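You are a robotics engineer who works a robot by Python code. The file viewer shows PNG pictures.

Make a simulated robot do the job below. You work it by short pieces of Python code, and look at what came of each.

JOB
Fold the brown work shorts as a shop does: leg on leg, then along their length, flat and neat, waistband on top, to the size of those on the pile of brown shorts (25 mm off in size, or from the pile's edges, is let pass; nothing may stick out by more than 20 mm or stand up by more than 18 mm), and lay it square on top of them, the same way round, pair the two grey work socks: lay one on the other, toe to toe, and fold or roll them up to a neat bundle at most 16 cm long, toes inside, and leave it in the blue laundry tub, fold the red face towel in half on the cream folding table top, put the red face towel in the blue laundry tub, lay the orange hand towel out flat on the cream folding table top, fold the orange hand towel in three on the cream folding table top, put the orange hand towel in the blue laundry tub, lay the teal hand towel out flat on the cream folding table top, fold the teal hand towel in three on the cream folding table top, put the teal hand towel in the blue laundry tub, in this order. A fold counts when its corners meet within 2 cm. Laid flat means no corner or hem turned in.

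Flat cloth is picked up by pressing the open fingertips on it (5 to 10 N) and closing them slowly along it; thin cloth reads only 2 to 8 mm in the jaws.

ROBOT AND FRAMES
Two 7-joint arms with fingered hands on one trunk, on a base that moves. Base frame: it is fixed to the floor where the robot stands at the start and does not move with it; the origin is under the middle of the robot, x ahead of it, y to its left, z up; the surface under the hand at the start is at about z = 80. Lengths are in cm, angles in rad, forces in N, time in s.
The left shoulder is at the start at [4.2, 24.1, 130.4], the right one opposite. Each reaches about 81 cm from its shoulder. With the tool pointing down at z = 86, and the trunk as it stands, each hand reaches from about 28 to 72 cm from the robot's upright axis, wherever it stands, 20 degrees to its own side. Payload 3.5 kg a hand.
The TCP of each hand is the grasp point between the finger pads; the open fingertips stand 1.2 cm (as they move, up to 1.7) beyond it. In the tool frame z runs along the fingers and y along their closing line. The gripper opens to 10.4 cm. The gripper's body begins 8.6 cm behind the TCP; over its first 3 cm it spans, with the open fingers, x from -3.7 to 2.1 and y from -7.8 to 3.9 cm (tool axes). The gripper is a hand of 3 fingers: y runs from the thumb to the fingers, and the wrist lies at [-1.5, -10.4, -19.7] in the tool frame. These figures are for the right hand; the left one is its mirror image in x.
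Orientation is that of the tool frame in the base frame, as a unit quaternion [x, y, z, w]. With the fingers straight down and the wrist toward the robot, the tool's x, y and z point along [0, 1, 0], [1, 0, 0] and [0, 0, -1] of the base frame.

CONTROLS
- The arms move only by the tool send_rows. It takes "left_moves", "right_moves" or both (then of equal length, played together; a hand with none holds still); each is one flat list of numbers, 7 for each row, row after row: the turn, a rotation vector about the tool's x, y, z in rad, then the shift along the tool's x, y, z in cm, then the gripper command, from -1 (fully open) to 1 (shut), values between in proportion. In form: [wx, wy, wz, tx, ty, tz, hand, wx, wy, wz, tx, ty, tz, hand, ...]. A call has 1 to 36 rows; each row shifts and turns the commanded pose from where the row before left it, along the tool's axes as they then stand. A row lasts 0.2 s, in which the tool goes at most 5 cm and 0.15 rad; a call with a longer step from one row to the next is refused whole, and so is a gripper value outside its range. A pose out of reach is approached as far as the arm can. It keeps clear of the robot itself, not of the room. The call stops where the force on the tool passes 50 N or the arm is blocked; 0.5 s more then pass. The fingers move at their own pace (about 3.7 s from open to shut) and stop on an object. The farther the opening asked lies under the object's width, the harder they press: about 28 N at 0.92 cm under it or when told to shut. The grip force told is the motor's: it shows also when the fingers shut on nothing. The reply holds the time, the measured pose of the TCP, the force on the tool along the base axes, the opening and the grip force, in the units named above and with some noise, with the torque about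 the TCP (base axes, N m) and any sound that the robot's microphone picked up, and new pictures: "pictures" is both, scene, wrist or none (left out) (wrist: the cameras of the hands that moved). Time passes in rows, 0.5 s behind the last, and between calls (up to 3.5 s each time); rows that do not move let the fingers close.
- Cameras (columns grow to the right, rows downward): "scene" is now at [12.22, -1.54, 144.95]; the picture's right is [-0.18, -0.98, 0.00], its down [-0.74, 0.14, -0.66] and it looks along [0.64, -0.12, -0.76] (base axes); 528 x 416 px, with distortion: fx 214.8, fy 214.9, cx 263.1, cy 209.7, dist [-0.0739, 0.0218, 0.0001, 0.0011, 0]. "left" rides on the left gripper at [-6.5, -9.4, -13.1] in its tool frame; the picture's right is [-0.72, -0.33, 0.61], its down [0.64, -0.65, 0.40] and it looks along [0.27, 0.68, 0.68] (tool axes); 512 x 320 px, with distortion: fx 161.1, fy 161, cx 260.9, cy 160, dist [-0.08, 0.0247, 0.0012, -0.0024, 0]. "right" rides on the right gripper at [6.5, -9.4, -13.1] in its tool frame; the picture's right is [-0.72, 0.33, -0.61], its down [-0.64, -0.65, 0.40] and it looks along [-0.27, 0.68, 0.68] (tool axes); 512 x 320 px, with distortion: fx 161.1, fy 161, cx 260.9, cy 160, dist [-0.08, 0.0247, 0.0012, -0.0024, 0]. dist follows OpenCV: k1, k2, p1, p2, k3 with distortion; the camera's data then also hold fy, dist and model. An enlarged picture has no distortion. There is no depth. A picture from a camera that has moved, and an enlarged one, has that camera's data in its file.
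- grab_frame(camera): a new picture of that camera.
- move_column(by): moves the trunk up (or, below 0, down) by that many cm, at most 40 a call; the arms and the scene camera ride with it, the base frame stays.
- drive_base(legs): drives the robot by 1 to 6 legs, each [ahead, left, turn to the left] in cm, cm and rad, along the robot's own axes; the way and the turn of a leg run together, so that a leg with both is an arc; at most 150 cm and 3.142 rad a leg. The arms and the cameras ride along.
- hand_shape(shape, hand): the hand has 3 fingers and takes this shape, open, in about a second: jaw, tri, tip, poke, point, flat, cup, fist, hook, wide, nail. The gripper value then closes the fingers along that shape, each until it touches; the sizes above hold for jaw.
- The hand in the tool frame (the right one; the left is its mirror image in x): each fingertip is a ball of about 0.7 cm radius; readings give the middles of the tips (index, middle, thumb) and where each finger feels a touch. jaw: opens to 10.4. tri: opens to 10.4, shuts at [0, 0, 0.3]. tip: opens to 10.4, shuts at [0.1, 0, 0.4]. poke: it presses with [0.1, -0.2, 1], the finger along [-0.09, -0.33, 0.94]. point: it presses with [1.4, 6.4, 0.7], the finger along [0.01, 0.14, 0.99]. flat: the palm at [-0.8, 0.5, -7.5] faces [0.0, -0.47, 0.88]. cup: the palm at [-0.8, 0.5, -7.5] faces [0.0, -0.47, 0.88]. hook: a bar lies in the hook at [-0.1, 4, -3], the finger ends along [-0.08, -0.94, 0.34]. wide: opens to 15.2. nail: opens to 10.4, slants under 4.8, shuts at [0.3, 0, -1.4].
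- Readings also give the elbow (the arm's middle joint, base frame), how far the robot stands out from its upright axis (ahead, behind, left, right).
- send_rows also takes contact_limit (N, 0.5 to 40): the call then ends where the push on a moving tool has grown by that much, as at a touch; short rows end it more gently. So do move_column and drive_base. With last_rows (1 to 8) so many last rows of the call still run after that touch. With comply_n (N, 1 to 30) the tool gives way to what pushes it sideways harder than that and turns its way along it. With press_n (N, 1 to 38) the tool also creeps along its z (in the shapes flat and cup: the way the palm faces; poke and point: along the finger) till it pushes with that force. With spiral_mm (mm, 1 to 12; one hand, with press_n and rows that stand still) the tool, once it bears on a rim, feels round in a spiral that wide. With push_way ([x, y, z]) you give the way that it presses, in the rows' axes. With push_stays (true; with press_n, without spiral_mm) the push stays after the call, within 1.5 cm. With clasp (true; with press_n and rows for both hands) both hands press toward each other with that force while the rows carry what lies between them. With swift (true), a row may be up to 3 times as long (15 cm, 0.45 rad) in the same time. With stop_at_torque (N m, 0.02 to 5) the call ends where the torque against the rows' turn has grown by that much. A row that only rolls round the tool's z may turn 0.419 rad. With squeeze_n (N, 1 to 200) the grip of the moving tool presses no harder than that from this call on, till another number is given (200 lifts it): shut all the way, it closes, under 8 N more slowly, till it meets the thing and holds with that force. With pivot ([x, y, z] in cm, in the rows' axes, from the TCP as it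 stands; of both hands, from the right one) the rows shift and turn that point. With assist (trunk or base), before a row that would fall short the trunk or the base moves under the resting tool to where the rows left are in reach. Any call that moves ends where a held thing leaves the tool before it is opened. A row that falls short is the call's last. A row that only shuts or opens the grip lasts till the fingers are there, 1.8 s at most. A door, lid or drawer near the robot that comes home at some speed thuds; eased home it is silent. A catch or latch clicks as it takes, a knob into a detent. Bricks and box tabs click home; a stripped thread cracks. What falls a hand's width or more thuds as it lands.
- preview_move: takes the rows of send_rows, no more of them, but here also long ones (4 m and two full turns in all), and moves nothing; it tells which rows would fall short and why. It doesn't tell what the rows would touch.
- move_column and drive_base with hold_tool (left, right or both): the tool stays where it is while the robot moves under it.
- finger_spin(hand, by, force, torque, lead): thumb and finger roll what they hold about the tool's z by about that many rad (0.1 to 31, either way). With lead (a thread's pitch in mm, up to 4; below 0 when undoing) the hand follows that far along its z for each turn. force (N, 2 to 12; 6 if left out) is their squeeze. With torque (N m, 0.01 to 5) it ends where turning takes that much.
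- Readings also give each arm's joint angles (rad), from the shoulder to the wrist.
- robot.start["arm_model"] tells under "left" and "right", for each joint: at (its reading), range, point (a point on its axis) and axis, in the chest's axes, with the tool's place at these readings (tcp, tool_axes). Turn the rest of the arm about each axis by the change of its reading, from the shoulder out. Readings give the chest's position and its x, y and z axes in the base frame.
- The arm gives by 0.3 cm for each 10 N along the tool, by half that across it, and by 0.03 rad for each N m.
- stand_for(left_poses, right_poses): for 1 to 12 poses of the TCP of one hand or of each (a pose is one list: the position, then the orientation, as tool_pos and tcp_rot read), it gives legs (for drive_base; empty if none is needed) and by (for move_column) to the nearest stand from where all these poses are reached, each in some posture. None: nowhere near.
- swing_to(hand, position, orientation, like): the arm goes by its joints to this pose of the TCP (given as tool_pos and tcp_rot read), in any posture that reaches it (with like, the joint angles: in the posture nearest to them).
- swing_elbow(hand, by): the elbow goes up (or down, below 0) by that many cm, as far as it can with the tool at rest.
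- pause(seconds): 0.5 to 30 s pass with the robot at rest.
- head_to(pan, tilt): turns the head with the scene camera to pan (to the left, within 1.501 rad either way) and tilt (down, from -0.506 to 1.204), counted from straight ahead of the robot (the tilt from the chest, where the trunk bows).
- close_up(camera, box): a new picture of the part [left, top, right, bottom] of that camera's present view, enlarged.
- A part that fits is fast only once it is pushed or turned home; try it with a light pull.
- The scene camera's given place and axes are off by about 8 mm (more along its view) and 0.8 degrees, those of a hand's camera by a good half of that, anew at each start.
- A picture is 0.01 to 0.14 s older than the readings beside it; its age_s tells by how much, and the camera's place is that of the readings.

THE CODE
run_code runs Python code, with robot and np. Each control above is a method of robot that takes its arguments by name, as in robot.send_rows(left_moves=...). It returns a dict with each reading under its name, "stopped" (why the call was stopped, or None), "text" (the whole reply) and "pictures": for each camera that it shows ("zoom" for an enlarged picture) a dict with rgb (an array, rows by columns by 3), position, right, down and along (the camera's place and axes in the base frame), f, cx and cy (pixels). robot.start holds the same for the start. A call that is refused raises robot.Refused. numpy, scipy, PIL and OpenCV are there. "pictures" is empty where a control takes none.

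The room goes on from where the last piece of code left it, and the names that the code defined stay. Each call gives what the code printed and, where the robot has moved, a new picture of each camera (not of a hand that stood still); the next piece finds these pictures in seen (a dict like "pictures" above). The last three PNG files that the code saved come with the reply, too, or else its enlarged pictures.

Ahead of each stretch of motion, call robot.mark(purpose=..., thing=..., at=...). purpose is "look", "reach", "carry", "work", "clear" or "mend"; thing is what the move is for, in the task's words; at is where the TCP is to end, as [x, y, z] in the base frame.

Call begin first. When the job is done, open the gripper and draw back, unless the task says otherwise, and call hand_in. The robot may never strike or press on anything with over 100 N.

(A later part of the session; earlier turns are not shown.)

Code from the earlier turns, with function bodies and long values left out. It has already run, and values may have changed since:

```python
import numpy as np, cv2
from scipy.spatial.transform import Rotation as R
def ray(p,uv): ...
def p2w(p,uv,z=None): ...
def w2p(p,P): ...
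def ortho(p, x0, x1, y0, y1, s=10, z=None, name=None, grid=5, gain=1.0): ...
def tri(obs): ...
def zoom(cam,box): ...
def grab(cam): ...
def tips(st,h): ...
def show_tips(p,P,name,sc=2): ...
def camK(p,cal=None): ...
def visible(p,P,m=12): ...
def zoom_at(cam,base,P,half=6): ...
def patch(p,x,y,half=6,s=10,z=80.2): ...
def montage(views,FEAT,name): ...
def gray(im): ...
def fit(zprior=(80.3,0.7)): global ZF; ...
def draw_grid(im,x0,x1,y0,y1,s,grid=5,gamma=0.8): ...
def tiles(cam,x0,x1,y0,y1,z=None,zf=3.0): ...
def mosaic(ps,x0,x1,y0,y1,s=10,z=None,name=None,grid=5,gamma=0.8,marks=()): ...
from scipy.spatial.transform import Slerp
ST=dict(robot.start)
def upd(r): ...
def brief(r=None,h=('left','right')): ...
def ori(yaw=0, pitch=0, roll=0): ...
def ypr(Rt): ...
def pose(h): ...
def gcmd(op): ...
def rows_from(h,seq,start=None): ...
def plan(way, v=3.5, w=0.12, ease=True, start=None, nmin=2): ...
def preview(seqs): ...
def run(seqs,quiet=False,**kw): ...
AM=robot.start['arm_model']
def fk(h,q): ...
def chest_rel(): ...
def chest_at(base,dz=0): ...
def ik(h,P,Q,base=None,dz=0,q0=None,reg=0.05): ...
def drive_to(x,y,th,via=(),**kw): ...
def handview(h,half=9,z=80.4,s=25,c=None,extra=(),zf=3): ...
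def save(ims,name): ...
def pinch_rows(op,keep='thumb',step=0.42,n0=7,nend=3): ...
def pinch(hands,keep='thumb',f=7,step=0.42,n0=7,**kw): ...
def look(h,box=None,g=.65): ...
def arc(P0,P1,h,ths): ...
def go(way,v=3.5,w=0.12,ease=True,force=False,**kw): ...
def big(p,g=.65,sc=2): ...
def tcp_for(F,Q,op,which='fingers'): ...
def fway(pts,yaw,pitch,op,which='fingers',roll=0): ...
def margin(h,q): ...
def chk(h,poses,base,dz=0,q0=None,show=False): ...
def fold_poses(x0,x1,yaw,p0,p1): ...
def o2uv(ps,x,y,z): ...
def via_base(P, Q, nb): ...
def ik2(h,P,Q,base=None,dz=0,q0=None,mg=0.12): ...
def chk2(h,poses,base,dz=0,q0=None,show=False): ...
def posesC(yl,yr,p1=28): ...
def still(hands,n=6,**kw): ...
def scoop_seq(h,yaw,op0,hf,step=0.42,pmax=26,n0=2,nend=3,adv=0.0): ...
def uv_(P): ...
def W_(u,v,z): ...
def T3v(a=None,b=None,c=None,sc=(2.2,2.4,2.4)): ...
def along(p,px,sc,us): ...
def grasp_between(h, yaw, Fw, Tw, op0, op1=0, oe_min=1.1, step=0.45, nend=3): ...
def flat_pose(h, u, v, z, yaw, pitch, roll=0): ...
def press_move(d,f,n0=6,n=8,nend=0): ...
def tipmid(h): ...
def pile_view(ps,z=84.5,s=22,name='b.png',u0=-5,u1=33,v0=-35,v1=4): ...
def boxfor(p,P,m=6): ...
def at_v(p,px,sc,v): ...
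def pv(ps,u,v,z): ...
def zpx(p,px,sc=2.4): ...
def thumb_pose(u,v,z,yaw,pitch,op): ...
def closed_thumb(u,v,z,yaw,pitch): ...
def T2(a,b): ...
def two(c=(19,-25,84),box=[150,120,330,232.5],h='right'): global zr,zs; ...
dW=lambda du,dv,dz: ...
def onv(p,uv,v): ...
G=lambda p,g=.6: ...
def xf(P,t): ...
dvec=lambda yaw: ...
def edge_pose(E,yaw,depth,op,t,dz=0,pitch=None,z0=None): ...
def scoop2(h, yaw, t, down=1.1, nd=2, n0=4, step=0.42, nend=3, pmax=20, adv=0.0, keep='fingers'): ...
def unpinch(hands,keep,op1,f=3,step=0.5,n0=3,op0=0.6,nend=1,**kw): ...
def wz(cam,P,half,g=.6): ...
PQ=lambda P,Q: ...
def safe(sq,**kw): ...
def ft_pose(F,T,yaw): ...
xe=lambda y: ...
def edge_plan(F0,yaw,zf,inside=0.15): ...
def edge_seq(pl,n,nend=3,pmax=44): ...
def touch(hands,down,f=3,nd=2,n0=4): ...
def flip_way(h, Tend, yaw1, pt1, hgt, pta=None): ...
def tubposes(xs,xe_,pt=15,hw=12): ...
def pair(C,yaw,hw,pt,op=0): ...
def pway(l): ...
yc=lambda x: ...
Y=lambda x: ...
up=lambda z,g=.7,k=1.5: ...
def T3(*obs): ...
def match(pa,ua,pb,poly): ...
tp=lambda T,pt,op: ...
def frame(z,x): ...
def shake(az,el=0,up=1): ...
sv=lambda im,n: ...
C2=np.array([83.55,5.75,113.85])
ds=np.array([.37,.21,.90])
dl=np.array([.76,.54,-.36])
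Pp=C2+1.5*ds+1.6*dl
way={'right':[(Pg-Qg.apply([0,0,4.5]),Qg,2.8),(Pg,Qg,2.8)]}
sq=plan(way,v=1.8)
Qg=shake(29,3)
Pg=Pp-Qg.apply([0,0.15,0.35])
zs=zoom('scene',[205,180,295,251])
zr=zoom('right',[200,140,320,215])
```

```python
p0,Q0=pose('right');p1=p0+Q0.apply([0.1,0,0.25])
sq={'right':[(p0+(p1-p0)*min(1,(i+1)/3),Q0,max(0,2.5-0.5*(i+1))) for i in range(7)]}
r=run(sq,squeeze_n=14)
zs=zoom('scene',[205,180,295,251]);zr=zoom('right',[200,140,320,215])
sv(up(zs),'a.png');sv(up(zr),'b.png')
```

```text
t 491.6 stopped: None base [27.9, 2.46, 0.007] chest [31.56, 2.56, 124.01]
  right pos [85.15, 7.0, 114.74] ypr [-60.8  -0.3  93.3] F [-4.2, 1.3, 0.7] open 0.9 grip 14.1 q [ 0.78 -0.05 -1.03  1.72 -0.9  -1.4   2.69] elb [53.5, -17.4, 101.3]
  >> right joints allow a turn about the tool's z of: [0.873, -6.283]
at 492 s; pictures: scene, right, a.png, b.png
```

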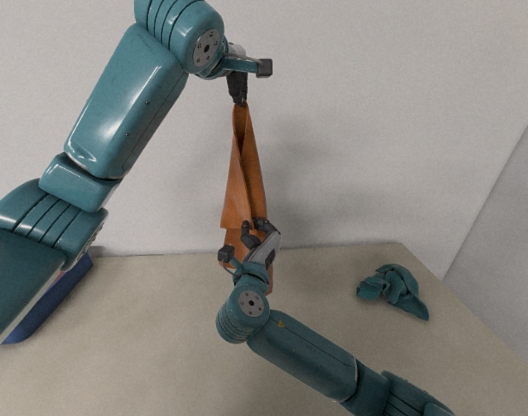

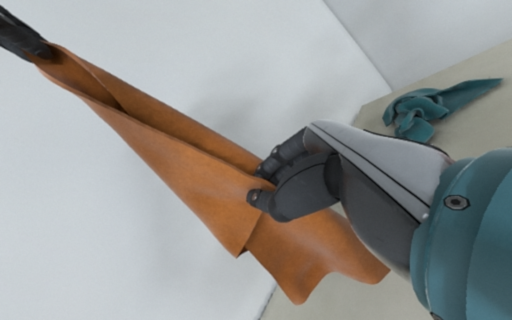

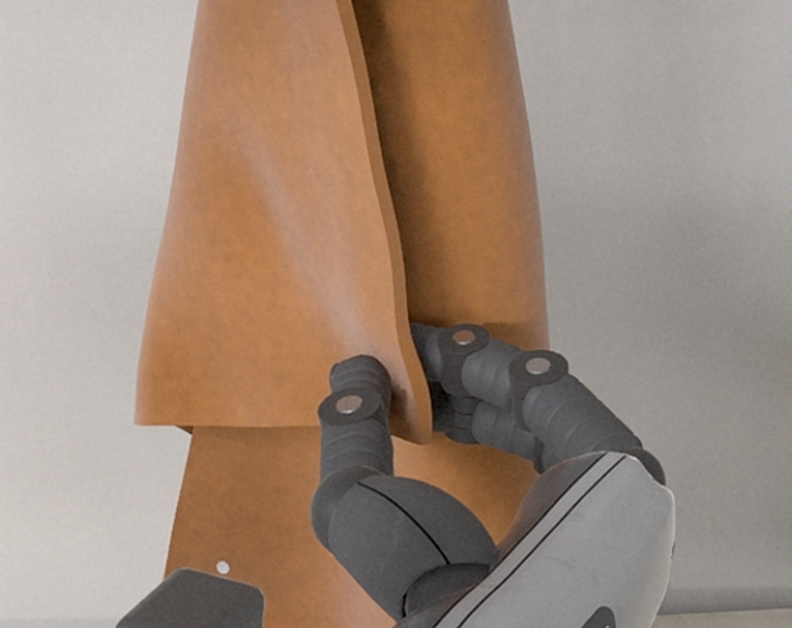

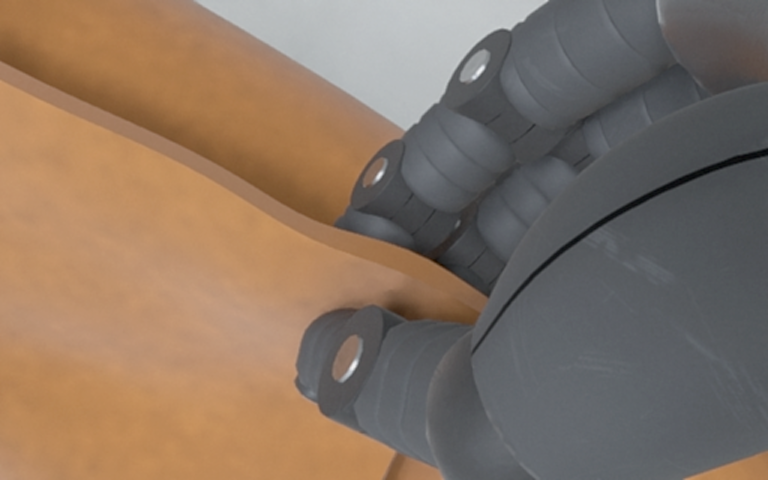

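```python
print(np.array(AM['left']['range']).round(2))
b0=ST['robot x, y, heading'];qL=np.array(ST['left_joint angles']);qR=np.array(ST['right_joint angles'])
for az,el in [(0,-45),(0,-30),(-15,-30),(-15,-45),(-30,-30),(0,-15),(-20,-10)]:
    print(az,el)
    q0=[1.4,.1,-1,1.3,-.5,-1.4,2.5]
    for P,b in [([88,22,137],b0),([80,22,120],[20,2.46,0]),([62,22,97],[12,2.46,0]),([46,22,83],[8,2.46,0])]:
        q,e,pts=ik2('left',P,shake(az,el,-1),b,0,q0);q0=q
        print('   ',P,q.round(2),round(e,2),pts[3].round(0))
```

```text
[[-1.15  2.97]
 [-0.4   2.57]
 [-2.57  2.57]
 [ 0.03  2.51]
 [-2.86  2.86]
 [-2.01  2.01]
 [-3.    3.  ]]
0 -45
    [88, 22, 137] [ 1.59 -0.28 -0.05  1.24 -0.88 -1.89  1.43] 4.91 [ 63.  18. 124.]
    [80, 22, 120] [ 1.05 -0.27 -0.2   1.66 -0.92 -1.89  1.52] 2.04 [ 51.  18. 109.]
    [62, 22, 97] [ 0.37  0.04 -0.57  2.02 -0.81 -1.87  2.02] 0.0 [28. 26. 95.]
    [46, 22, 83] [-0.16  0.08 -0.61  2.01 -1.04 -1.54  2.37] 0.0 [ 8. 28. 94.]
0 -30
    [88, 22, 137] [ 1.4  -0.28 -0.18  1.57 -0.9  -1.89  1.53] 1.36 [ 62.  18. 119.]
    [80, 22, 120] [ 0.91 -0.18 -0.36  1.84 -0.89 -1.83  1.74] 0.0 [ 49.  20. 105.]
    [62, 22, 97] [ 0.25  0.1  -0.63  2.03 -0.95 -1.65  2.28] 0.0 [24. 28. 94.]
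    [46, 22, 83] [-0.29  0.04 -0.56  1.9  -1.32 -1.27  2.7 ] 0.0 [ 5. 26. 95.]
-15 -30
    [88, 22, 137] [ 1.38 -0.28 -0.08  1.73 -0.71 -1.89  1.32] 0.0 [ 62.  18. 118.]
    [80, 22, 120] [ 0.85 -0.13 -0.25  2.01 -0.63 -1.73  1.55] 0.0 [ 48.  22. 104.]
    [62, 22, 97] [ 0.06  0.06 -0.42  2.18 -0.8  -1.29  2.01] 0.0 [19. 27. 94.]
    [46, 22, 83] [-0.45  0.   -0.35  2.01 -1.26 -0.81  2.52] 0.0 [ 0. 26. 97.]
-15 -45
    [88, 22, 137] [ 1.54 -0.28  0.01  1.43 -0.75 -1.89  1.2 ] 3.39 [ 63.  18. 123.]
    [80, 22, 120] [ 1.   -0.22 -0.17  1.84 -0.7  -1.89  1.32] 0.39 [ 50.  19. 108.]
    [62, 22, 97] [ 0.28  0.13 -0.49  2.17 -0.63 -1.69  1.85] 0.0 [25. 29. 95.]
    [46, 22, 83] [-0.23  0.24 -0.59  2.12 -0.9  -1.34  2.27] 0.0 [ 6. 32. 95.]
-30 -30
    [88, 22, 137] [ 1.59  0.46 -0.65  1.8   0.44 -1.89  1.98] 0.0 [ 61.  39. 124.]
    [80, 22, 120] [ 1.19  0.66 -0.81  2.08  0.28 -1.68  2.24] 0.0 [ 49.  43. 114.]
    [62, 22, 97] [ 0.4   0.74 -0.86  2.25 -0.38 -1.39  2.49] 0.0 [ 27.  45. 102.]
    [46, 22, 83] [-0.16  0.66 -0.82  2.07 -0.98 -1.11  2.8 ] 0.0 [ 9. 43. 99.]
0 -15
    [88, 22, 137] [ 1.3  -0.12 -0.4   1.74 -0.78 -1.88  1.8 ] 0.0 [ 62.  22. 115.]
    [80, 22, 120] [ 0.92  0.14 -0.66  1.92 -0.71 -1.86  2.2 ] 0.0 [ 49.  29. 105.]
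    [62, 22, 97] [ 0.18  0.17 -0.69  1.96 -1.13 -1.5   2.62] 0.0 [22. 30. 94.]
    [46, 22, 83] [-0.33 -0.   -0.49  1.87 -1.51 -1.13  2.88] 3.45 [ 3. 25. 95.]
-20 -10
    [88, 22, 137] [ 1.59  0.58 -0.93  1.98  0.22 -1.78  2.48] 0.0 [ 60.  41. 123.]
    [80, 22, 120] [ 1.25  0.72 -1.15  2.13 -0.08 -1.66  2.77] 0.0 [ 49.  44. 115.]
    [62, 22, 97] [ 0.2   0.55 -0.81  2.09 -0.92 -1.27  2.83] 0.0 [22. 41. 97.]
    [46, 22, 83] [-0.49 -0.01 -0.23  1.98 -1.49 -0.51  2.88] 4.46 [-1. 26. 97.]
at 492 s; pictures: none, as the robot has not moved
```

```python
pL,QL=pose('left');pR,QR=pose('right')
QL1=shake(-15,-25,-1);QR1=ori(12,50);PL1=np.array([87.,21.5,137.])
sl=Slerp([0,1],R.concatenate([QL,QL1]));sr=Slerp([0,1],R.concatenate([QR,QR1]))
rel=[(-10.3,-8.5,-22),(-8.5,-19,-15),(-3,-24.8,-6),(0,-26.2,0)];fs=[.3,.6,.85,1]
fr=[.15,.5,.82,1]
way={'left':[(pL+(PL1-pL)*f,sl(f),0) for f in fs],'right':[(pL+(PL1-pL)*f+np.array(d),sr(g),0) for f,g,d in zip(fs,fr,rel)]}
sq=plan(way,v=2.2,w=0.1)
print(len(sq['left']),[round(np.linalg.norm(a[0]-b[0]),1) for a,b in zip(sq['left'],sq['right'])])
_=preview(sq)
```

```text
21 [np.float64(26.6), np.float64(26.4), np.float64(26.3), np.float64(26.2), np.float64(26.0), np.float64(25.6), np.float64(25.4), np.float64(25.3), np.float64(25.3), np.float64(25.5), np.float64(25.6), np.float64(25.7), np.float64(25.6), np.float64(25.6), np.float64(25.6), np.float64(25.6), np.float64(25.7), np.float64(25.8), np.float64(26.0), np.float64(26.1), np.float64(26.2)]
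preview: every row is in reach
left fingertips at the last pose, as now bent (base frame): [[87.6, 22.3, 137.3], [87.0, 22.5, 135.9], [86.9, 21.0, 136.9]]
right fingertips at the last pose, as now bent (base frame): [[87.7, -3.8, 137.5], [87.9, -5.5, 137.5], [86.7, -4.6, 136.5]]
at 492 s; pictures: scene
```

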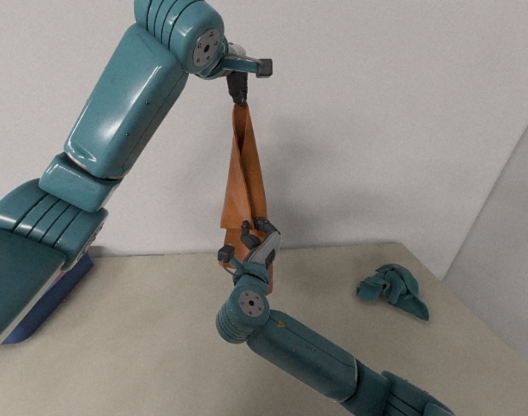

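```python
robot.mark(purpose='work',thing='orange hand towel (spread it open)',at=[87,-4.7,137])
r=safe(sq)
ps=grab('scene');sv(up(ps,k=2),'a.png')
```

```text
t 496.3 stopped: None base [27.9, 2.46, 0.007] chest [31.51, 2.57, 124.08]
  left pos [86.89, 21.46, 136.96] ypr [ 75.3  -0.  -65. ] F [-2.3, -0.7, 5.1] open 0.74 grip 14.3 q [ 1.37 -0.04 -0.32  1.83 -0.44 -2.01  1.61] elb [63.0, 24.7, 117.5]
  right pos [86.96, -4.57, 137.04] ypr [12.  49.8 -0.4] F [-2.8, 1.6, 1.1] open 0.89 grip 14.2 q [ 1.68  0.47 -0.94  1.9   0.44 -1.38  0.95] elb [61.6, -33.0, 125.7]
  >> left joints allow a turn about the tool's z of: [5.411, -0.349] | right joints allow a turn about the tool's z of: [2.269, -2.793]
at 497 s; pictures: scene, right, left, a.png
```

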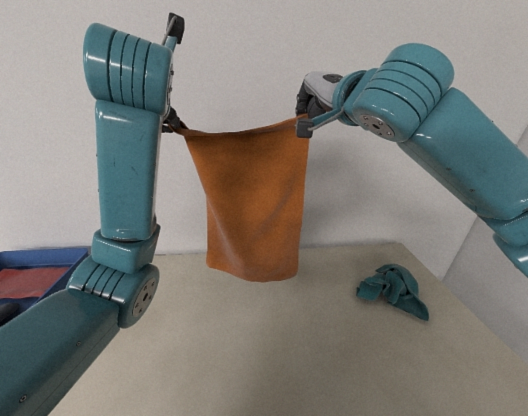

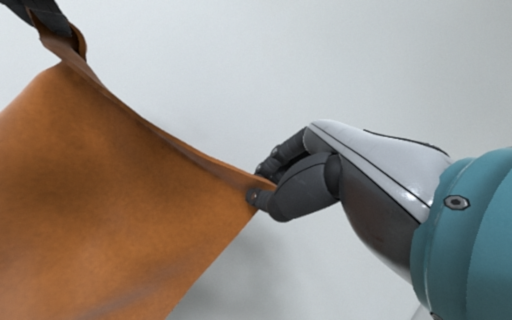

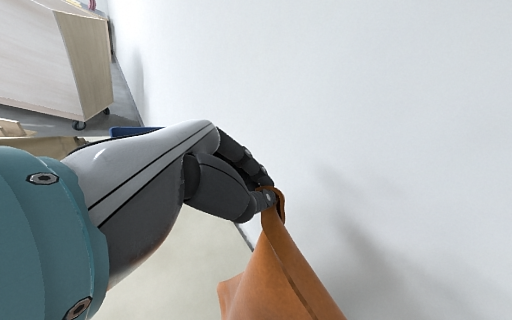

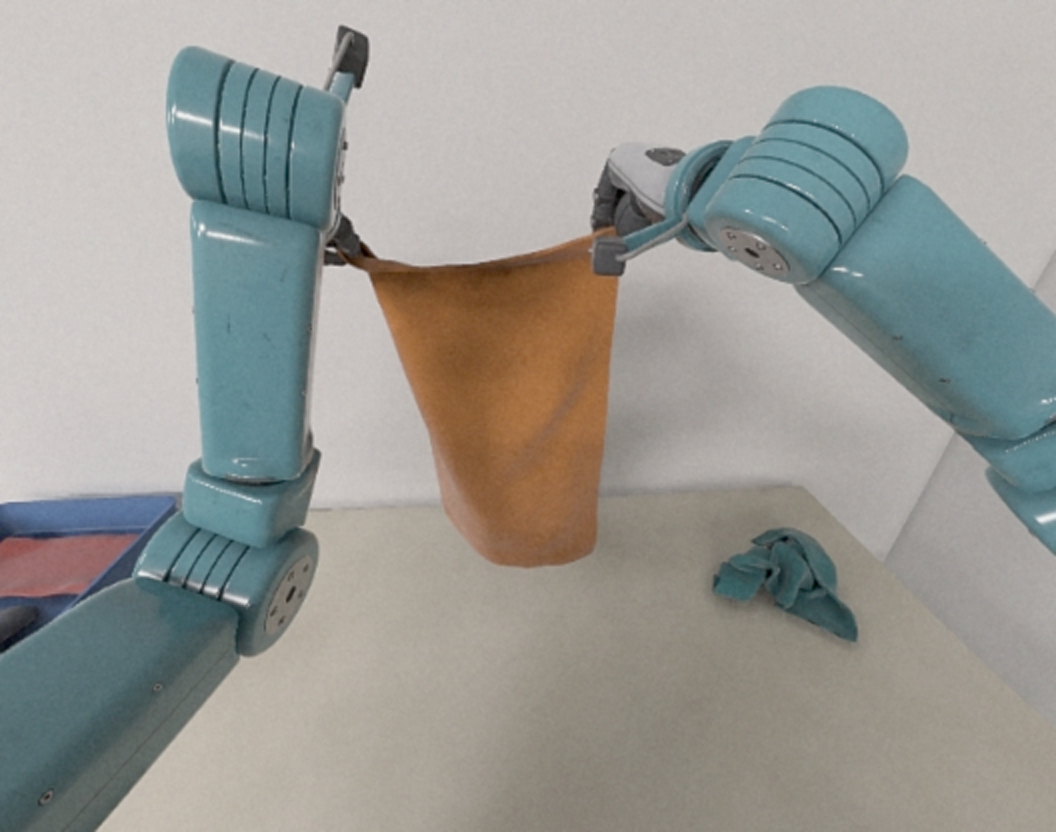

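```python
zs=zoom('scene',[190,190,320,292]);z2=zoom('scene',[150,95,240,166])
pl=grab('left');pr=grab('right')
sv(up(zs),'a.png');sv(np.hstack([up(pl,k=1.5),up(pr,k=1.5)]),'b.png');sv(up(z2),'c.png')
ps=grab('scene')
for uv in [(265,283),(298,275),(225,262)]:
    o,d=ps['position'],ray(ps,np.array(uv)) ;print(uv,o,d)
```

```text
(265, 283) [ 43.61   2.61 141.83] (array([ 42.43,   2.97, 141.47]), array([[ 0.68,  0.  , -0.74]]))
(298, 275) [ 43.61   2.61 141.83] (array([ 42.43,   2.97, 141.47]), array([[ 0.69, -0.15, -0.7 ]]))
(225, 262) [ 43.61   2.61 141.83] (array([ 42.43,   2.97, 141.47]), array([[ 0.73,  0.18, -0.66]]))
at 501 s; pictures: a.png, b.png, c.png
```

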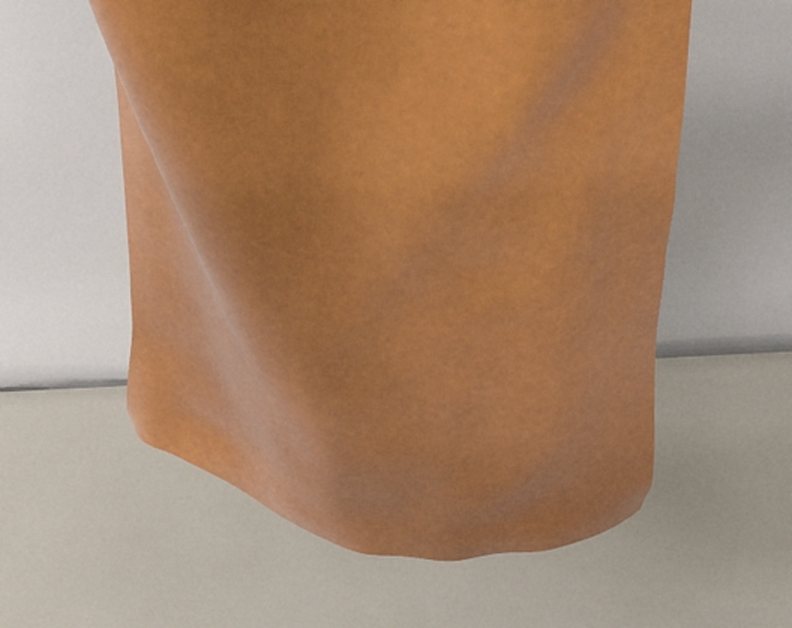

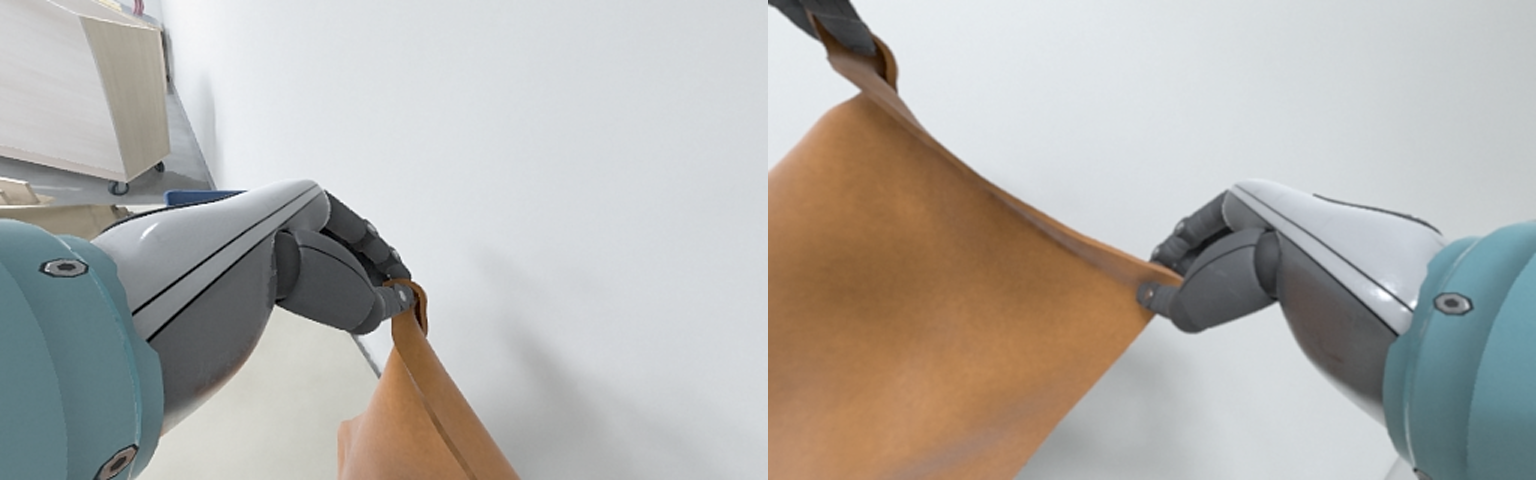

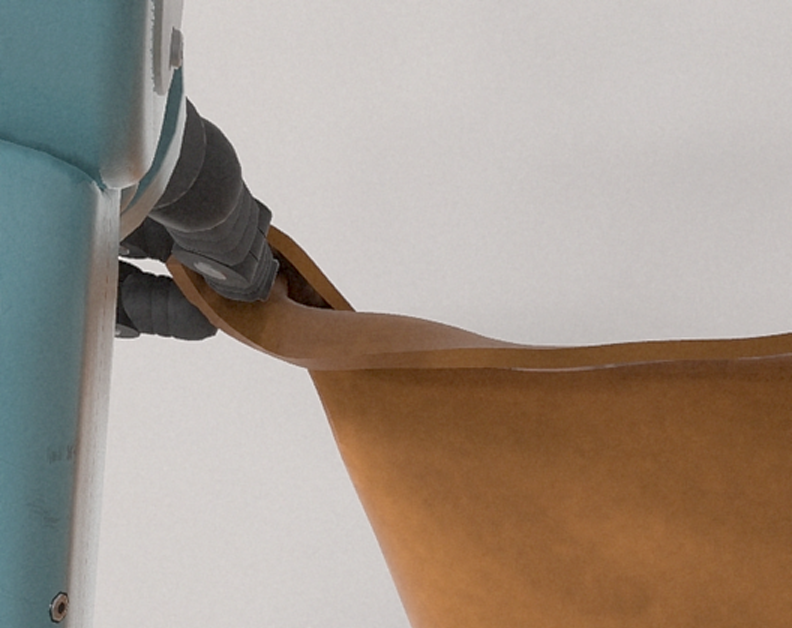

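```python
zl=zoom('left',[195,240,323,320]);sv(up(zl),'a.png')
zs=zoom('scene',[170,100,330,300]);sv(up(zs,g=.8),'b.png')
```

```text
at 501 s; pictures: a.png, b.png
```

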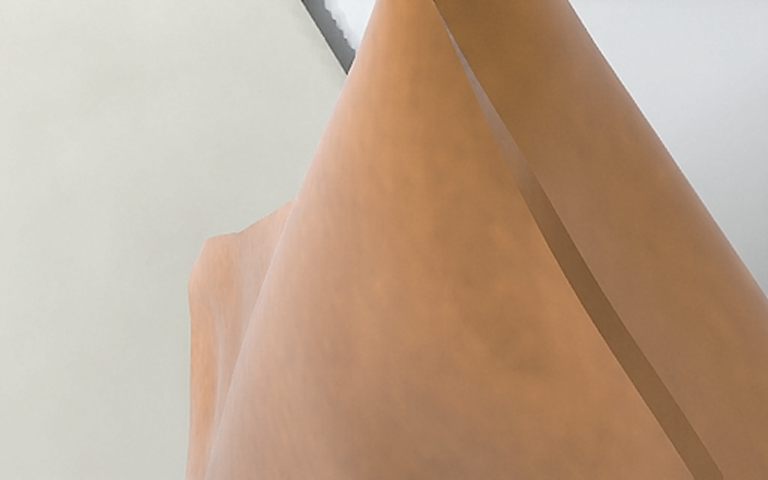

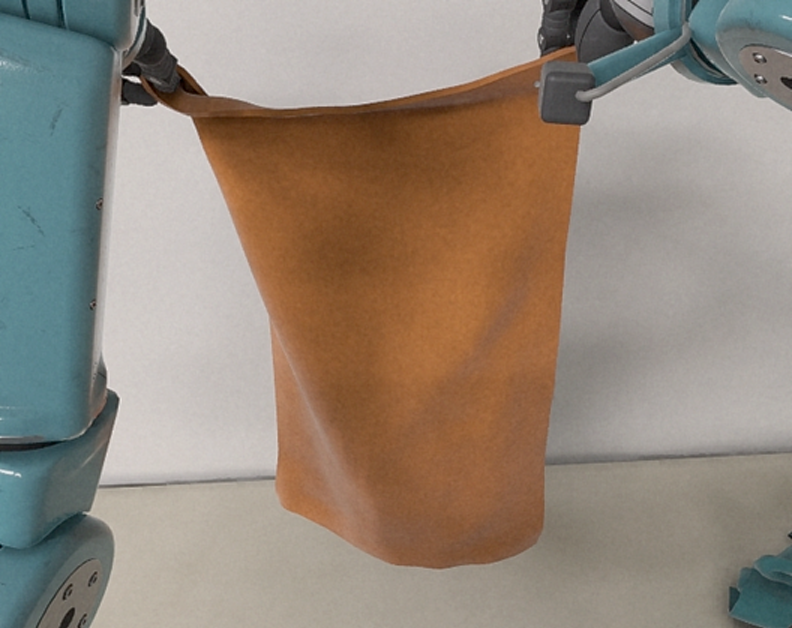

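```python
def shl(az,el,sup): return shake(az,el,-1)*R.from_euler('z',-sup,degrees=True)
qL=np.array(ST['left_joint angles'])
for P,b in [([87,21.5,137],[27.9,2.46,0]),([87,21.5,132],[18,2.46,0]),([72,21.5,110],[12,2.46,0]),([60,21.5,96],[10,2.46,0]),([46,21.5,84],[8,2.46,0])]:
    print(P,b)
    for az in (-30,-15,0,15):
        row=[]
        for el in (10,-5,-20,-35):
            best=-1;q0=qL
            for sup in (0,15,30,45,60,75,90):
                q,e,pts=ik2('left',P,shl(az,el,sup),b,0,q0,mg=.06);q0=q
                if e<.3: best=sup
            row.append(best)
        print('  az',az,row)
```

```text
[87, 21.5, 137] [27.9, 2.46, 0]
  az -30 [60, 30, 15, 90]
  az -15 [60, 30, 15, 0]
  az 0 [75, 30, 0, -1]
  az 15 [60, 15, 0, -1]
[87, 21.5, 132] [18, 2.46, 0]
  az -30 [90, 90, 90, 60]
  az -15 [90, 90, 90, 60]
  az 0 [75, 75, 75, 45]
  az 15 [30, 45, 45, 0]
[72, 21.5, 110] [12, 2.46, 0]
  az -30 [90, 90, 60, 60]
  az -15 [75, 75, 60, 30]
  az 0 [15, 45, 45, 15]
  az 15 [0, 30, 15, 0]
[60, 21.5, 96] [10, 2.46, 0]
  az -30 [90, 90, 90, 60]
  az -15 [90, 75, 75, 45]
  az 0 [-1, 15, 45, 30]
  az 15 [-1, 0, 15, 0]
[46, 21.5, 84] [8, 2.46, 0]
  az -30 [90, 90, 90, 90]
  az -15 [90, 90, 75, 75]
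  az 0 [-1, -1, 0, 45]
  az 15 [-1, -1, -1, 15]
at 501 s; pictures: none, as the robot has not moved
```

```python
for az,el,sup in [(-25,-20,45),(-25,-20,65),(-30,-30,60),(-30,-15,60)]:
    print(az,el,sup);q0=qL
    for P,b in [([87,21.5,137],[27.9,2.46,0]),([87,21.5,134],[22,2.46,0]),([87,21.5,132],[16,2.46,0]),([72,21.5,110],[12,2.46,0]),([60,21.5,96],[10,2.46,0]),([46,21.5,84],[8,2.46,0])]:
        q,e,pts=ik2('left',P,shl(az,el,sup),b,0,q0,mg=.06);q0=q
        print('   ',P,q.round(2),round(e,2),pts[3].round(0))
```

```text
-25 -20 45
    [87, 21.5, 137] [ 1.51 -0.34  0.21  1.56 -0.59 -1.95  1.86] 4.84 [ 62.  17. 122.]
    [87, 21.5, 134] [ 1.49 -0.3   0.17  1.45 -0.52 -1.95  1.95] 0.0 [ 57.  18. 122.]
    [87, 21.5, 132] [ 1.55 -0.27  0.23  1.16 -0.49 -1.72  2.03] 0.0 [ 51.  19. 123.]
    [72, 21.5, 110] [ 0.69 -0.08 -0.14  1.99 -0.25 -1.78  2.21] 0.0 [ 37.  24. 101.]
    [60, 21.5, 96] [ 0.1   0.   -0.22  2.24 -0.29 -1.45  2.34] 0.0 [19. 26. 94.]
    [46, 21.5, 84] [-0.45  0.04 -0.24  2.22 -0.46 -0.92  2.54] 0.0 [ 0. 27. 97.]
-25 -20 65
    [87, 21.5, 137] [ 1.87 -0.34  0.59  1.05 -0.73 -1.95  2.11] 6.98 [ 61.  18. 132.]
    [87, 21.5, 134] [ 1.67 -0.33  0.41  1.19 -0.56 -1.95  2.18] 2.02 [ 57.  18. 126.]
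    [87, 21.5, 132] [ 1.71 -0.29  0.47  0.95 -0.55 -1.77  2.25] 0.0 [ 51.  19. 128.]
    [72, 21.5, 110] [ 0.79 -0.12 -0.03  1.92 -0.13 -1.94  2.42] 0.0 [ 39.  23. 103.]
    [60, 21.5, 96] [ 0.2  -0.   -0.14  2.23 -0.07 -1.66  2.55] 0.0 [21. 26. 94.]
    [46, 21.5, 84] [-0.37  0.12 -0.21  2.27 -0.15 -1.14  2.7 ] 0.0 [ 3. 30. 96.]
-30 -30 60
    [87, 21.5, 137] [ 2.09 -0.34  0.89  0.77 -1.06 -1.95  1.93] 5.77 [ 60.  19. 137.]
    [87, 21.5, 134] [ 1.82 -0.32  0.54  0.95 -0.73 -1.95  2.  ] 1.75 [ 56.  18. 131.]
    [87, 21.5, 132] [ 1.89 -0.27  0.67  0.63 -0.77 -1.72  2.1 ] 0.0 [ 50.  20. 133.]
    [72, 21.5, 110] [ 0.85 -0.16  0.01  1.8  -0.23 -1.95  2.18] 2.03 [ 40.  22. 104.]
    [60, 21.5, 96] [ 0.31  0.04 -0.18  2.18 -0.07 -1.84  2.41] 0.0 [25. 27. 95.]
    [46, 21.5, 84] [-0.28  0.12 -0.24  2.29 -0.16 -1.37  2.52] 0.0 [ 5. 30. 95.]
-30 -15 60
    [87, 21.5, 137] [ 1.59 -0.34  0.37  1.45 -0.49 -1.95  2.01] 6.24 [ 62.  17. 124.]
    [87, 21.5, 134] [ 1.55 -0.31  0.34  1.4  -0.43 -1.95  2.07] 1.09 [ 57.  18. 123.]
    [87, 21.5, 132] [ 1.59 -0.26  0.37  1.13 -0.38 -1.76  2.13] 0.0 [ 51.  20. 124.]
    [72, 21.5, 110] [ 0.71 -0.09 -0.01  1.99 -0.03 -1.82  2.31] 0.0 [ 37.  24. 101.]
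    [60, 21.5, 96] [ 0.11 -0.   -0.08  2.25 -0.   -1.47  2.39] 0.0 [19. 26. 94.]
    [46, 21.5, 84] [-0.43  0.17 -0.19  2.24 -0.1  -0.92  2.61] 0.0 [ 1. 31. 97.]
at 501 s; pictures: none, as the robot has not moved
```

```python
n=dvec(94.4);C=np.array([99.,10.5,136.])
way={'left':[(C+13.4*n,shl(-22,-15,52),0)],'right':[(C-13.4*n,ori(14,55),0)]}
sq=plan(way,v=1.6,w=0.09);print(len(sq['left']))
robot.mark(purpose='carry',thing='orange hand towel (to where it is laid out)',at=[100,-2.9,136])
r=safe(sq)
ps=grab('scene');sv(up(zoom('scene',[160,90,350,290]),g=.8),'a.png')
```

```text
12
t 504.1 stopped: None base [27.9, 2.46, 0.007] chest [31.58, 2.56, 123.93]
  left pos [98.03, 23.92, 136.0] ypr [ 86.4 -49.4 -65.9] F [-2.4, -0.2, 5.7] open 0.74 grip 14.6 q [ 1.63 -0.01 -0.11  1.13 -0.03 -1.82  2.39] elb [63.7, 26.1, 125.2]
  right pos [100.09, -2.82, 135.99] ypr [14.3 55.  -0.2] F [-3.5, 1.9, 1.1] open 0.46 grip 14.1 q [ 1.65  0.3  -0.99  1.33  0.32 -0.86  0.85] elb [63.2, -28.0, 124.6]
  >> left joints allow a turn about the tool's z of: [6.283, -1.047] | right joints allow a turn about the tool's z of: [1.571, -0.524]
at 505 s; pictures: scene, right, left, a.png
```

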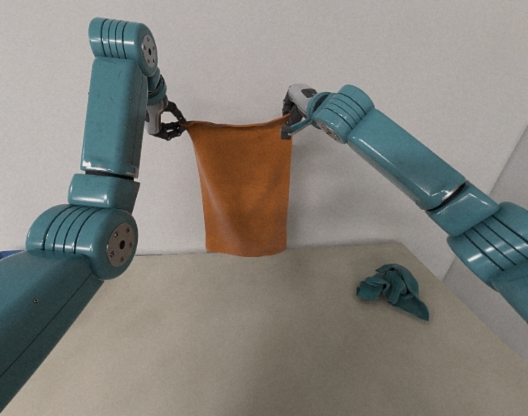

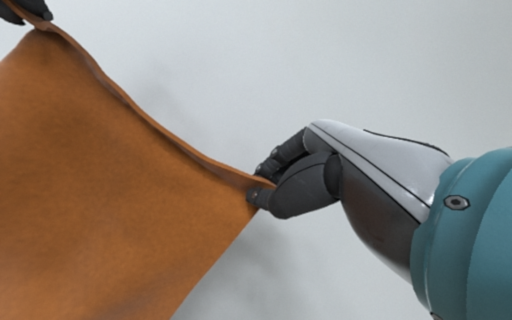

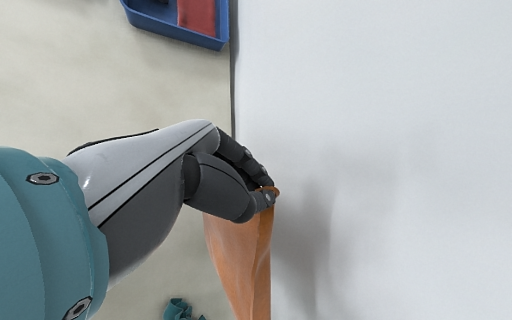

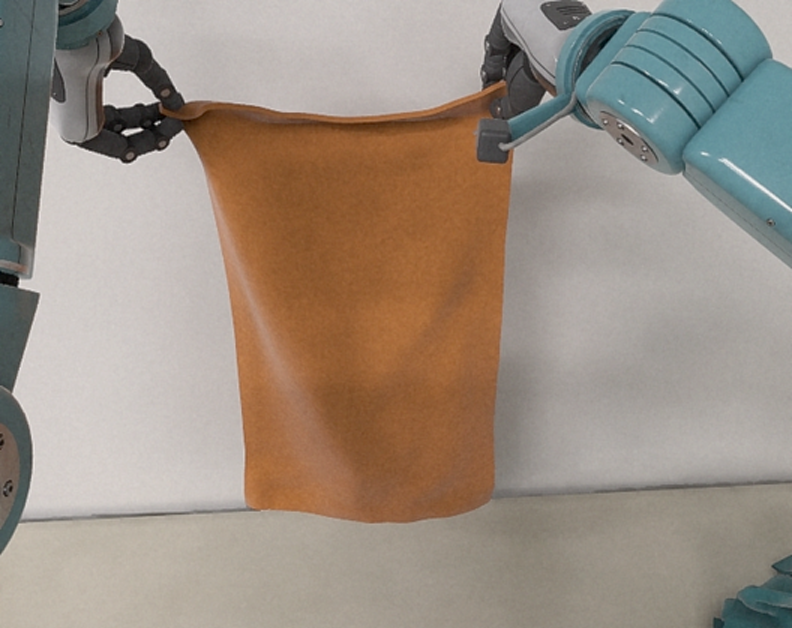

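```python
sv(up(zoom('scene',[198,205,298,284])),'a.png');sv(up(zoom('right',[200,140,320,215])),'b.png');sv(up(zoom('left',[170,170,410,320])),'c.png')
```

```text
at 507 s; pictures: a.png, b.png, c.png
```

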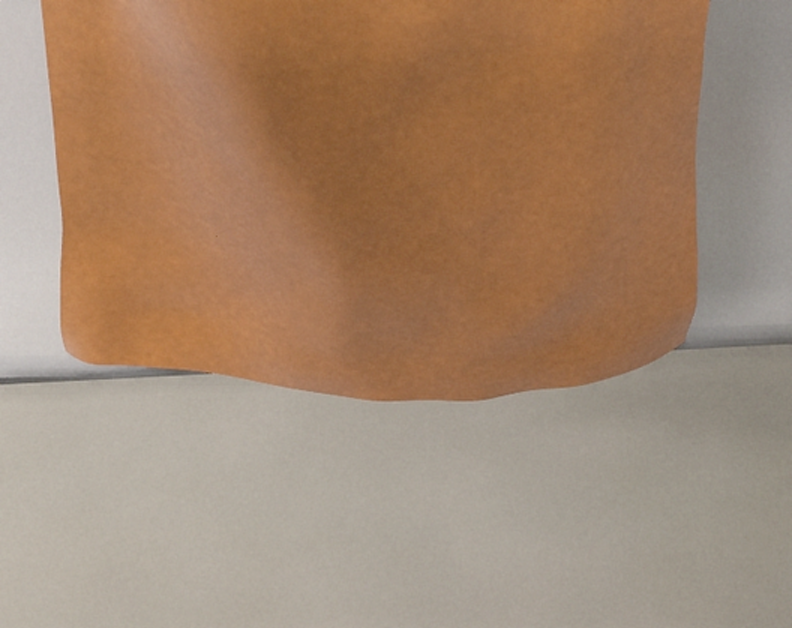

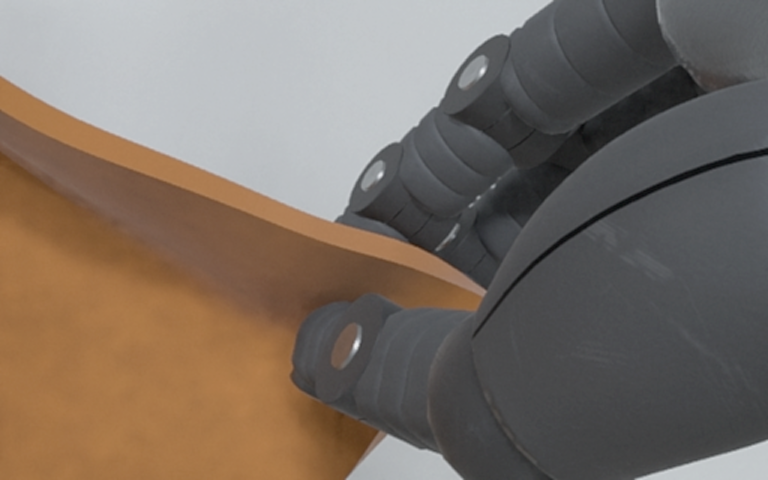

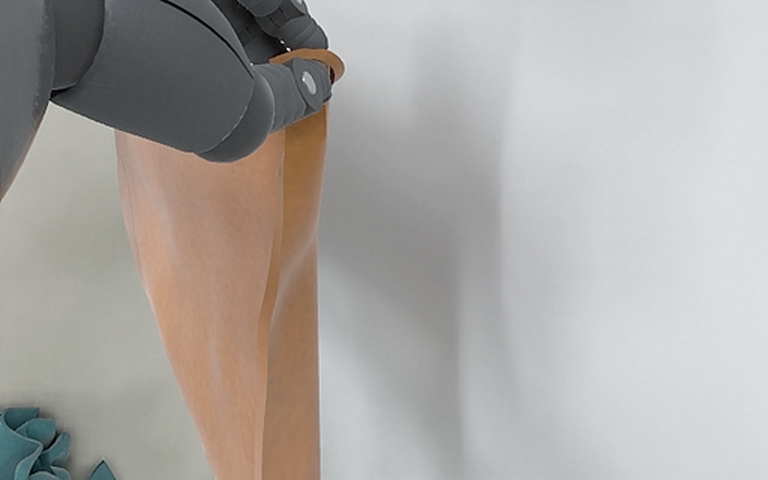

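```python
qL=np.array(ST['left_joint angles']);qR=np.array(ST['right_joint angles']);b0=ST['robot x, y, heading']
d=dvec(4.4);C0=np.array([99.,10.5,0])
def CC(s,z): return C0+s*d+[0,0,z]
for oL in [(-22,-15,52),(-25,-10,45),(-25,-20,25),(-20,-30,10),(-30,-25,30)]:
    print(oL);q0=qL
    for s,z in [(0,124),(-12,111),(-24,99),(-32,92),(-38,86),(-41,83)]:
        q,e,pts=ik2('left',CC(s,z)+13.4*n,shl(*oL),b0,0,q0,mg=.06);q0=q
        print('   ',(CC(s,z)+13.4*n).round(0),q.round(2),round(e,2),pts[3].round(0))
for pt in (50,35,20):
    print('R',pt);q0=qR
    for s,z in [(0,124),(-12,111),(-24,99),(-32,92),(-38,86),(-41,83)]:
        q,e,pts=ik2('right',CC(s,z)-13.4*n,ori(12,pt),b0,0,q0,mg=.06);q0=q
        print('   ',(CC(s,z)-13.4*n).round(0),q.round(2),round(e,2),pts[3].round(0))
```

```text
(-22, -15, 52)
    [ 98.  24. 124.] [ 1.27  0.09 -0.23  1.43  0.06 -1.76  2.51] 0.0 [ 62.  29. 115.]
    [ 86.  23. 111.] [ 0.69  0.09 -0.22  2.09 -0.07 -1.85  2.52] 0.0 [ 53.  29. 100.]
    [74. 22. 99.] [ 0.07  0.15 -0.31  2.43 -0.23 -1.59  2.62] 0.0 [35. 30. 94.]
    [66. 21. 92.] [-0.37  0.14 -0.34  2.45 -0.42 -1.21  2.7 ] 0.38 [22. 30. 96.]
    [60. 21. 86.] [-0.62  0.21 -0.38  2.36 -0.61 -0.92  2.94] 0.0 [ 16.  32. 100.]
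    [57. 21. 83.] [-0.76  0.08 -0.3   2.27 -0.68 -0.69  2.91] 0.0 [ 12.  28. 102.]
(-25, -10, 45)
    [ 98.  24. 124.] [ 1.17  0.07 -0.17  1.55  0.01 -1.64  2.37] 0.0 [ 61.  28. 112.]
    [ 86.  23. 111.] [ 0.59  0.1  -0.2   2.15 -0.09 -1.67  2.42] 0.0 [50. 29. 98.]
    [74. 22. 99.] [-0.04  0.18 -0.29  2.43 -0.27 -1.34  2.55] 0.0 [32. 31. 94.]
    [66. 21. 92.] [-0.45  0.2  -0.33  2.42 -0.49 -0.98  2.72] 0.0 [20. 32. 97.]
    [60. 21. 86.] [-0.73  0.   -0.22  2.29 -0.6  -0.54  2.67] 0.0 [ 13.  26. 101.]
    [57. 21. 83.] [-0.81  0.   -0.22  2.19 -0.8  -0.4   2.89] 0.0 [ 11.  26. 103.]
(-25, -20, 25)
    [ 98.  24. 124.] [ 1.18  0.09 -0.26  1.54 -0.1  -1.63  2.08] 0.0 [ 61.  29. 112.]
    [ 86.  23. 111.] [ 0.61  0.13 -0.29  2.14 -0.23 -1.68  2.13] 0.0 [51. 30. 99.]
    [74. 22. 99.] [ 0.02  0.24 -0.41  2.41 -0.46 -1.42  2.34] 0.0 [34. 33. 94.]
    [66. 21. 92.] [-0.4   0.22 -0.42  2.4  -0.72 -1.07  2.5 ] 0.0 [21. 32. 96.]
    [60. 21. 86.] [-0.69  0.07 -0.33  2.27 -0.97 -0.69  2.66] 0.0 [ 14.  28. 101.]
    [57. 21. 83.] [-0.79  0.   -0.28  2.17 -1.17 -0.52  2.84] 0.0 [ 12.  26. 103.]
(-20, -30, 10)
    [ 98.  24. 124.] [ 1.22  0.06 -0.31  1.48 -0.24 -1.66  1.86] 0.0 [ 62.  28. 113.]
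    [ 86.  23. 111.] [ 0.66  0.1  -0.36  2.09 -0.4  -1.74  1.89] 0.0 [ 52.  29. 100.]
    [74. 22. 99.] [ 0.11  0.25 -0.52  2.38 -0.62 -1.56  2.14] 0.0 [36. 33. 94.]
    [66. 21. 92.] [-0.27  0.29 -0.59  2.38 -0.87 -1.32  2.37] 0.0 [25. 34. 96.]
    [60. 21. 86.] [-0.57  0.21 -0.52  2.26 -1.13 -1.02  2.58] 0.0 [17. 31. 99.]
    [57. 21. 83.] [-0.69  0.13 -0.47  2.16 -1.29 -0.87  2.72] 0.0 [ 14.  29. 101.]
(-30, -25, 30)
    [ 98.  24. 124.] [ 1.26  0.08 -0.21  1.45 -0.02 -1.71  2.  ] 0.0 [ 62.  28. 114.]
    [ 86.  23. 111.] [ 0.68  0.09 -0.21  2.1  -0.14 -1.79  2.02] 0.0 [ 52.  29. 100.]
    [74. 22. 99.] [ 0.07  0.18 -0.31  2.43 -0.29 -1.54  2.18] 0.0 [35. 31. 94.]
    [66. 21. 92.] [-0.37  0.18 -0.35  2.45 -0.5  -1.17  2.29] 0.33 [22. 31. 96.]
    [60. 21. 86.] [-0.48  0.49 -0.58  2.35 -0.76 -1.11  2.82] 0.0 [ 20.  39. 100.]
    [57. 21. 83.] [-0.65  0.37 -0.49  2.26 -0.9  -0.9   2.84] 0.0 [ 16.  36. 101.]
R 50
    [100.  -3. 124.] [ 1.47  0.35 -1.08  1.45  0.15 -0.89  1.02] 0.0 [ 63. -29. 119.]
    [ 88.  -4. 111.] [ 1.07  0.55 -1.14  2.   -0.23 -1.1   1.24] 0.0 [ 57. -35. 109.]
    [76. -5. 99.] [ 0.42  0.57 -1.02  2.21 -0.76 -1.03  1.24] 0.0 [ 44. -36.  99.]
    [68. -5. 92.] [ 0.13  0.62 -1.09  2.19 -1.17 -0.99  1.47] 0.0 [ 36. -37.  98.]
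    [62. -6. 86.] [-0.1   0.6  -1.07  2.04 -1.52 -0.94  1.72] 0.0 [ 30. -36.  98.]
    [59. -6. 83.] [-0.16  0.59 -1.1   1.94 -1.67 -0.98  1.86] 0.0 [ 28. -36.  98.]
R 35
    [100.  -3. 124.] [ 1.61  0.28 -1.08  1.27  0.53 -1.02  0.78] 0.0 [ 63. -27. 123.]
    [ 88.  -4. 111.] [ 1.26  0.54 -1.17  1.95  0.19 -1.23  1.12] 0.0 [ 59. -35. 114.]
    [76. -5. 99.] [ 0.91  0.67 -1.35  2.27 -0.27 -1.35  1.33] 0.0 [ 53. -38. 107.]
    [68. -5. 92.] [ 0.63  0.71 -1.48  2.32 -0.64 -1.37  1.42] 0.0 [ 47. -39. 102.]
    [62. -6. 86.] [ 0.43  0.71 -1.57  2.23 -0.93 -1.34  1.55] 0.0 [ 42. -39. 100.]
    [59. -6. 83.] [ 0.35  0.71 -1.61  2.15 -1.06 -1.34  1.64] 0.0 [ 40. -39. 100.]
R 20
    [100.  -3. 124.] [ 1.79  0.16 -1.16  0.93  0.89 -1.12  0.57] 0.0 [ 64. -23. 128.]
    [ 88.  -4. 111.] [ 1.48  0.5  -1.25  1.8   0.6  -1.3   1.06] 0.0 [ 61. -34. 119.]
    [76. -5. 99.] [ 1.16  0.64 -1.39  2.23  0.2  -1.44  1.32] 0.0 [ 56. -37. 111.]
    [68. -5. 92.] [ 0.87  0.68 -1.5   2.36 -0.16 -1.5   1.39] 0.0 [ 51. -38. 106.]
    [62. -6. 86.] [ 0.66  0.7  -1.63  2.33 -0.46 -1.48  1.47] 0.0 [ 47. -39. 103.]
    [59. -6. 83.] [ 0.56  0.7  -1.68  2.28 -0.61 -1.45  1.52] 0.0 [ 44. -39. 101.]
at 507 s; pictures: none, as the robot has not moved
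```

```python
upd(robot.head_to(pan=0.08,tilt=0.85))
pts=[(0.3,127,(-23,-16,50),52),(-1.5,122.5,(-23,-17,48),50),(-12,111.5,(-25,-18,40),46),(-24,99.7,(-25,-20,32),42),(-33,91,(-25,-24,28),38)]
way={'left':[(CC(s,z)+13.4*n,shl(*o),0) for s,z,o,p in pts],'right':[(CC(s,z)-13.4*n,ori(13,p),0) for s,z,o,p in pts]}
robot.mark(purpose='work',thing='orange hand towel (lay it out flat)',at=[float(x) for x in CC(-33,91)-13.4*n])
r=go(way,v=2.0,w=0.1)
ps=grab('scene');sv(up(zoom('scene',[170,90,370,290]),g=.8),'a.png')
```

```text
t 515.6 stopped: None base [27.9, 2.46, 0.007] chest [31.57, 2.57, 123.95]
  left pos [65.2, 21.1, 90.93] ypr [ 77.4 -25.5 -63.5] F [-2.6, 0.5, 5.1] open 0.74 grip 13.7 q [-0.29  0.39 -0.58  2.41 -0.69 -1.31  2.66] elb [24.9, 36.5, 96.4]
  right pos [67.14, -5.25, 90.89] ypr [13.1 38.   0.2] F [-1.7, 1.9, 1.1] open 0.42 grip 14.1 q [ 0.46  0.71 -1.38  2.29 -0.79 -1.25  1.42] elb [42.91, -39.0, 100.8]
  >> left joints allow a turn about the tool's z of: [3.665, -1.396] | right joints allow a turn about the tool's z of: [0.524, -2.094]
at 516 s; pictures: scene, right, left, a.png
```

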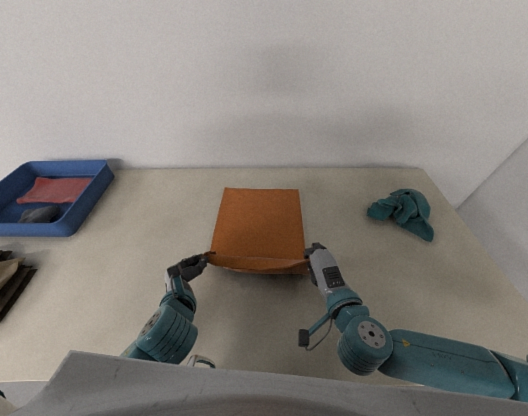

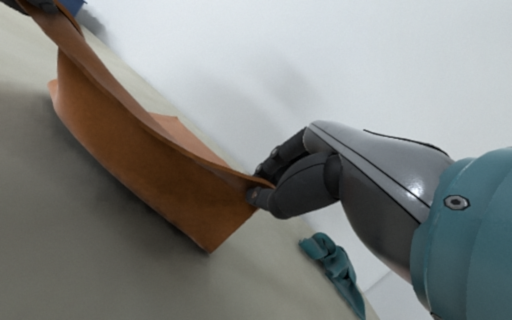

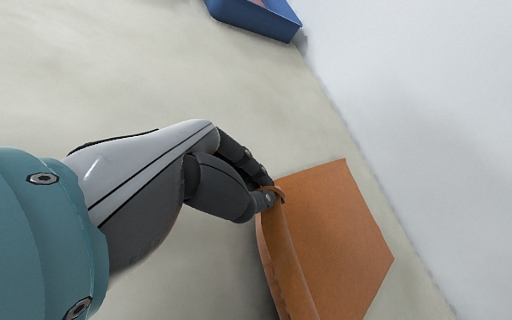

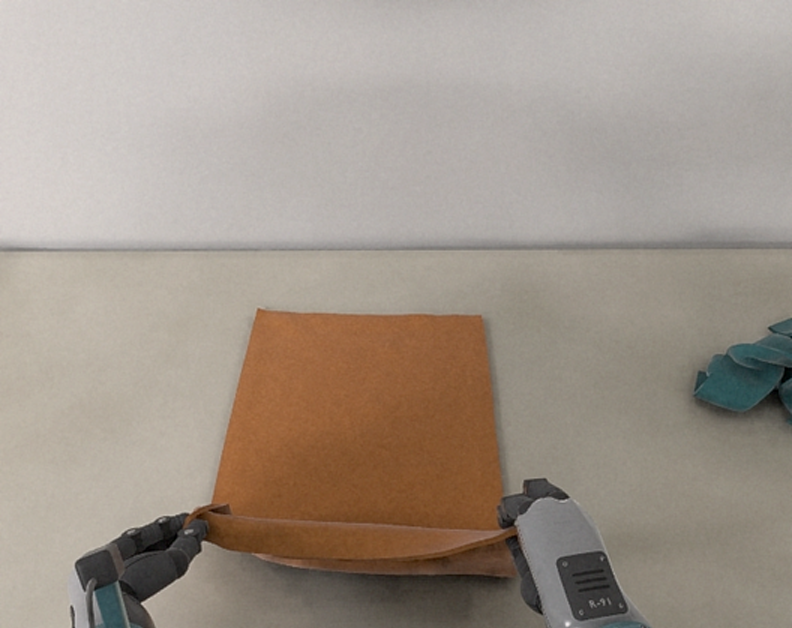

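```python
z=zoom('scene',[195,175,325,278]);sv(up(z),'a.png')
ps=grab('scene');pl=grab('left');pr=grab('right')
print('scene far corners',p2w(ps,np.array([[224.5,187.5],[298.5,189.3]]),80.5).round(1))
print('left cam far corners',p2w(pl,np.array([[345,158],[394,258]]),80.5).round(1))
print('right cam contact',p2w(pr,np.array([[209,253],[55,112],[130,190]]),80.8).round(1))
sv(up(zoom('right',[20,40,300,270])),'b.png')
```

```text
scene far corners [[102.3  24.8  80.5]
 [103.7  -4.5  80.5]]
left cam far corners [[103.3  25.3  80.5]
 [104.2  -3.8  80.5]]
right cam contact [[68.3 -6.5 80.8]
 [68.5 18.4 80.8]
 [67.4  5.2 80.8]]
at 516 s; pictures: a.png, b.png
```

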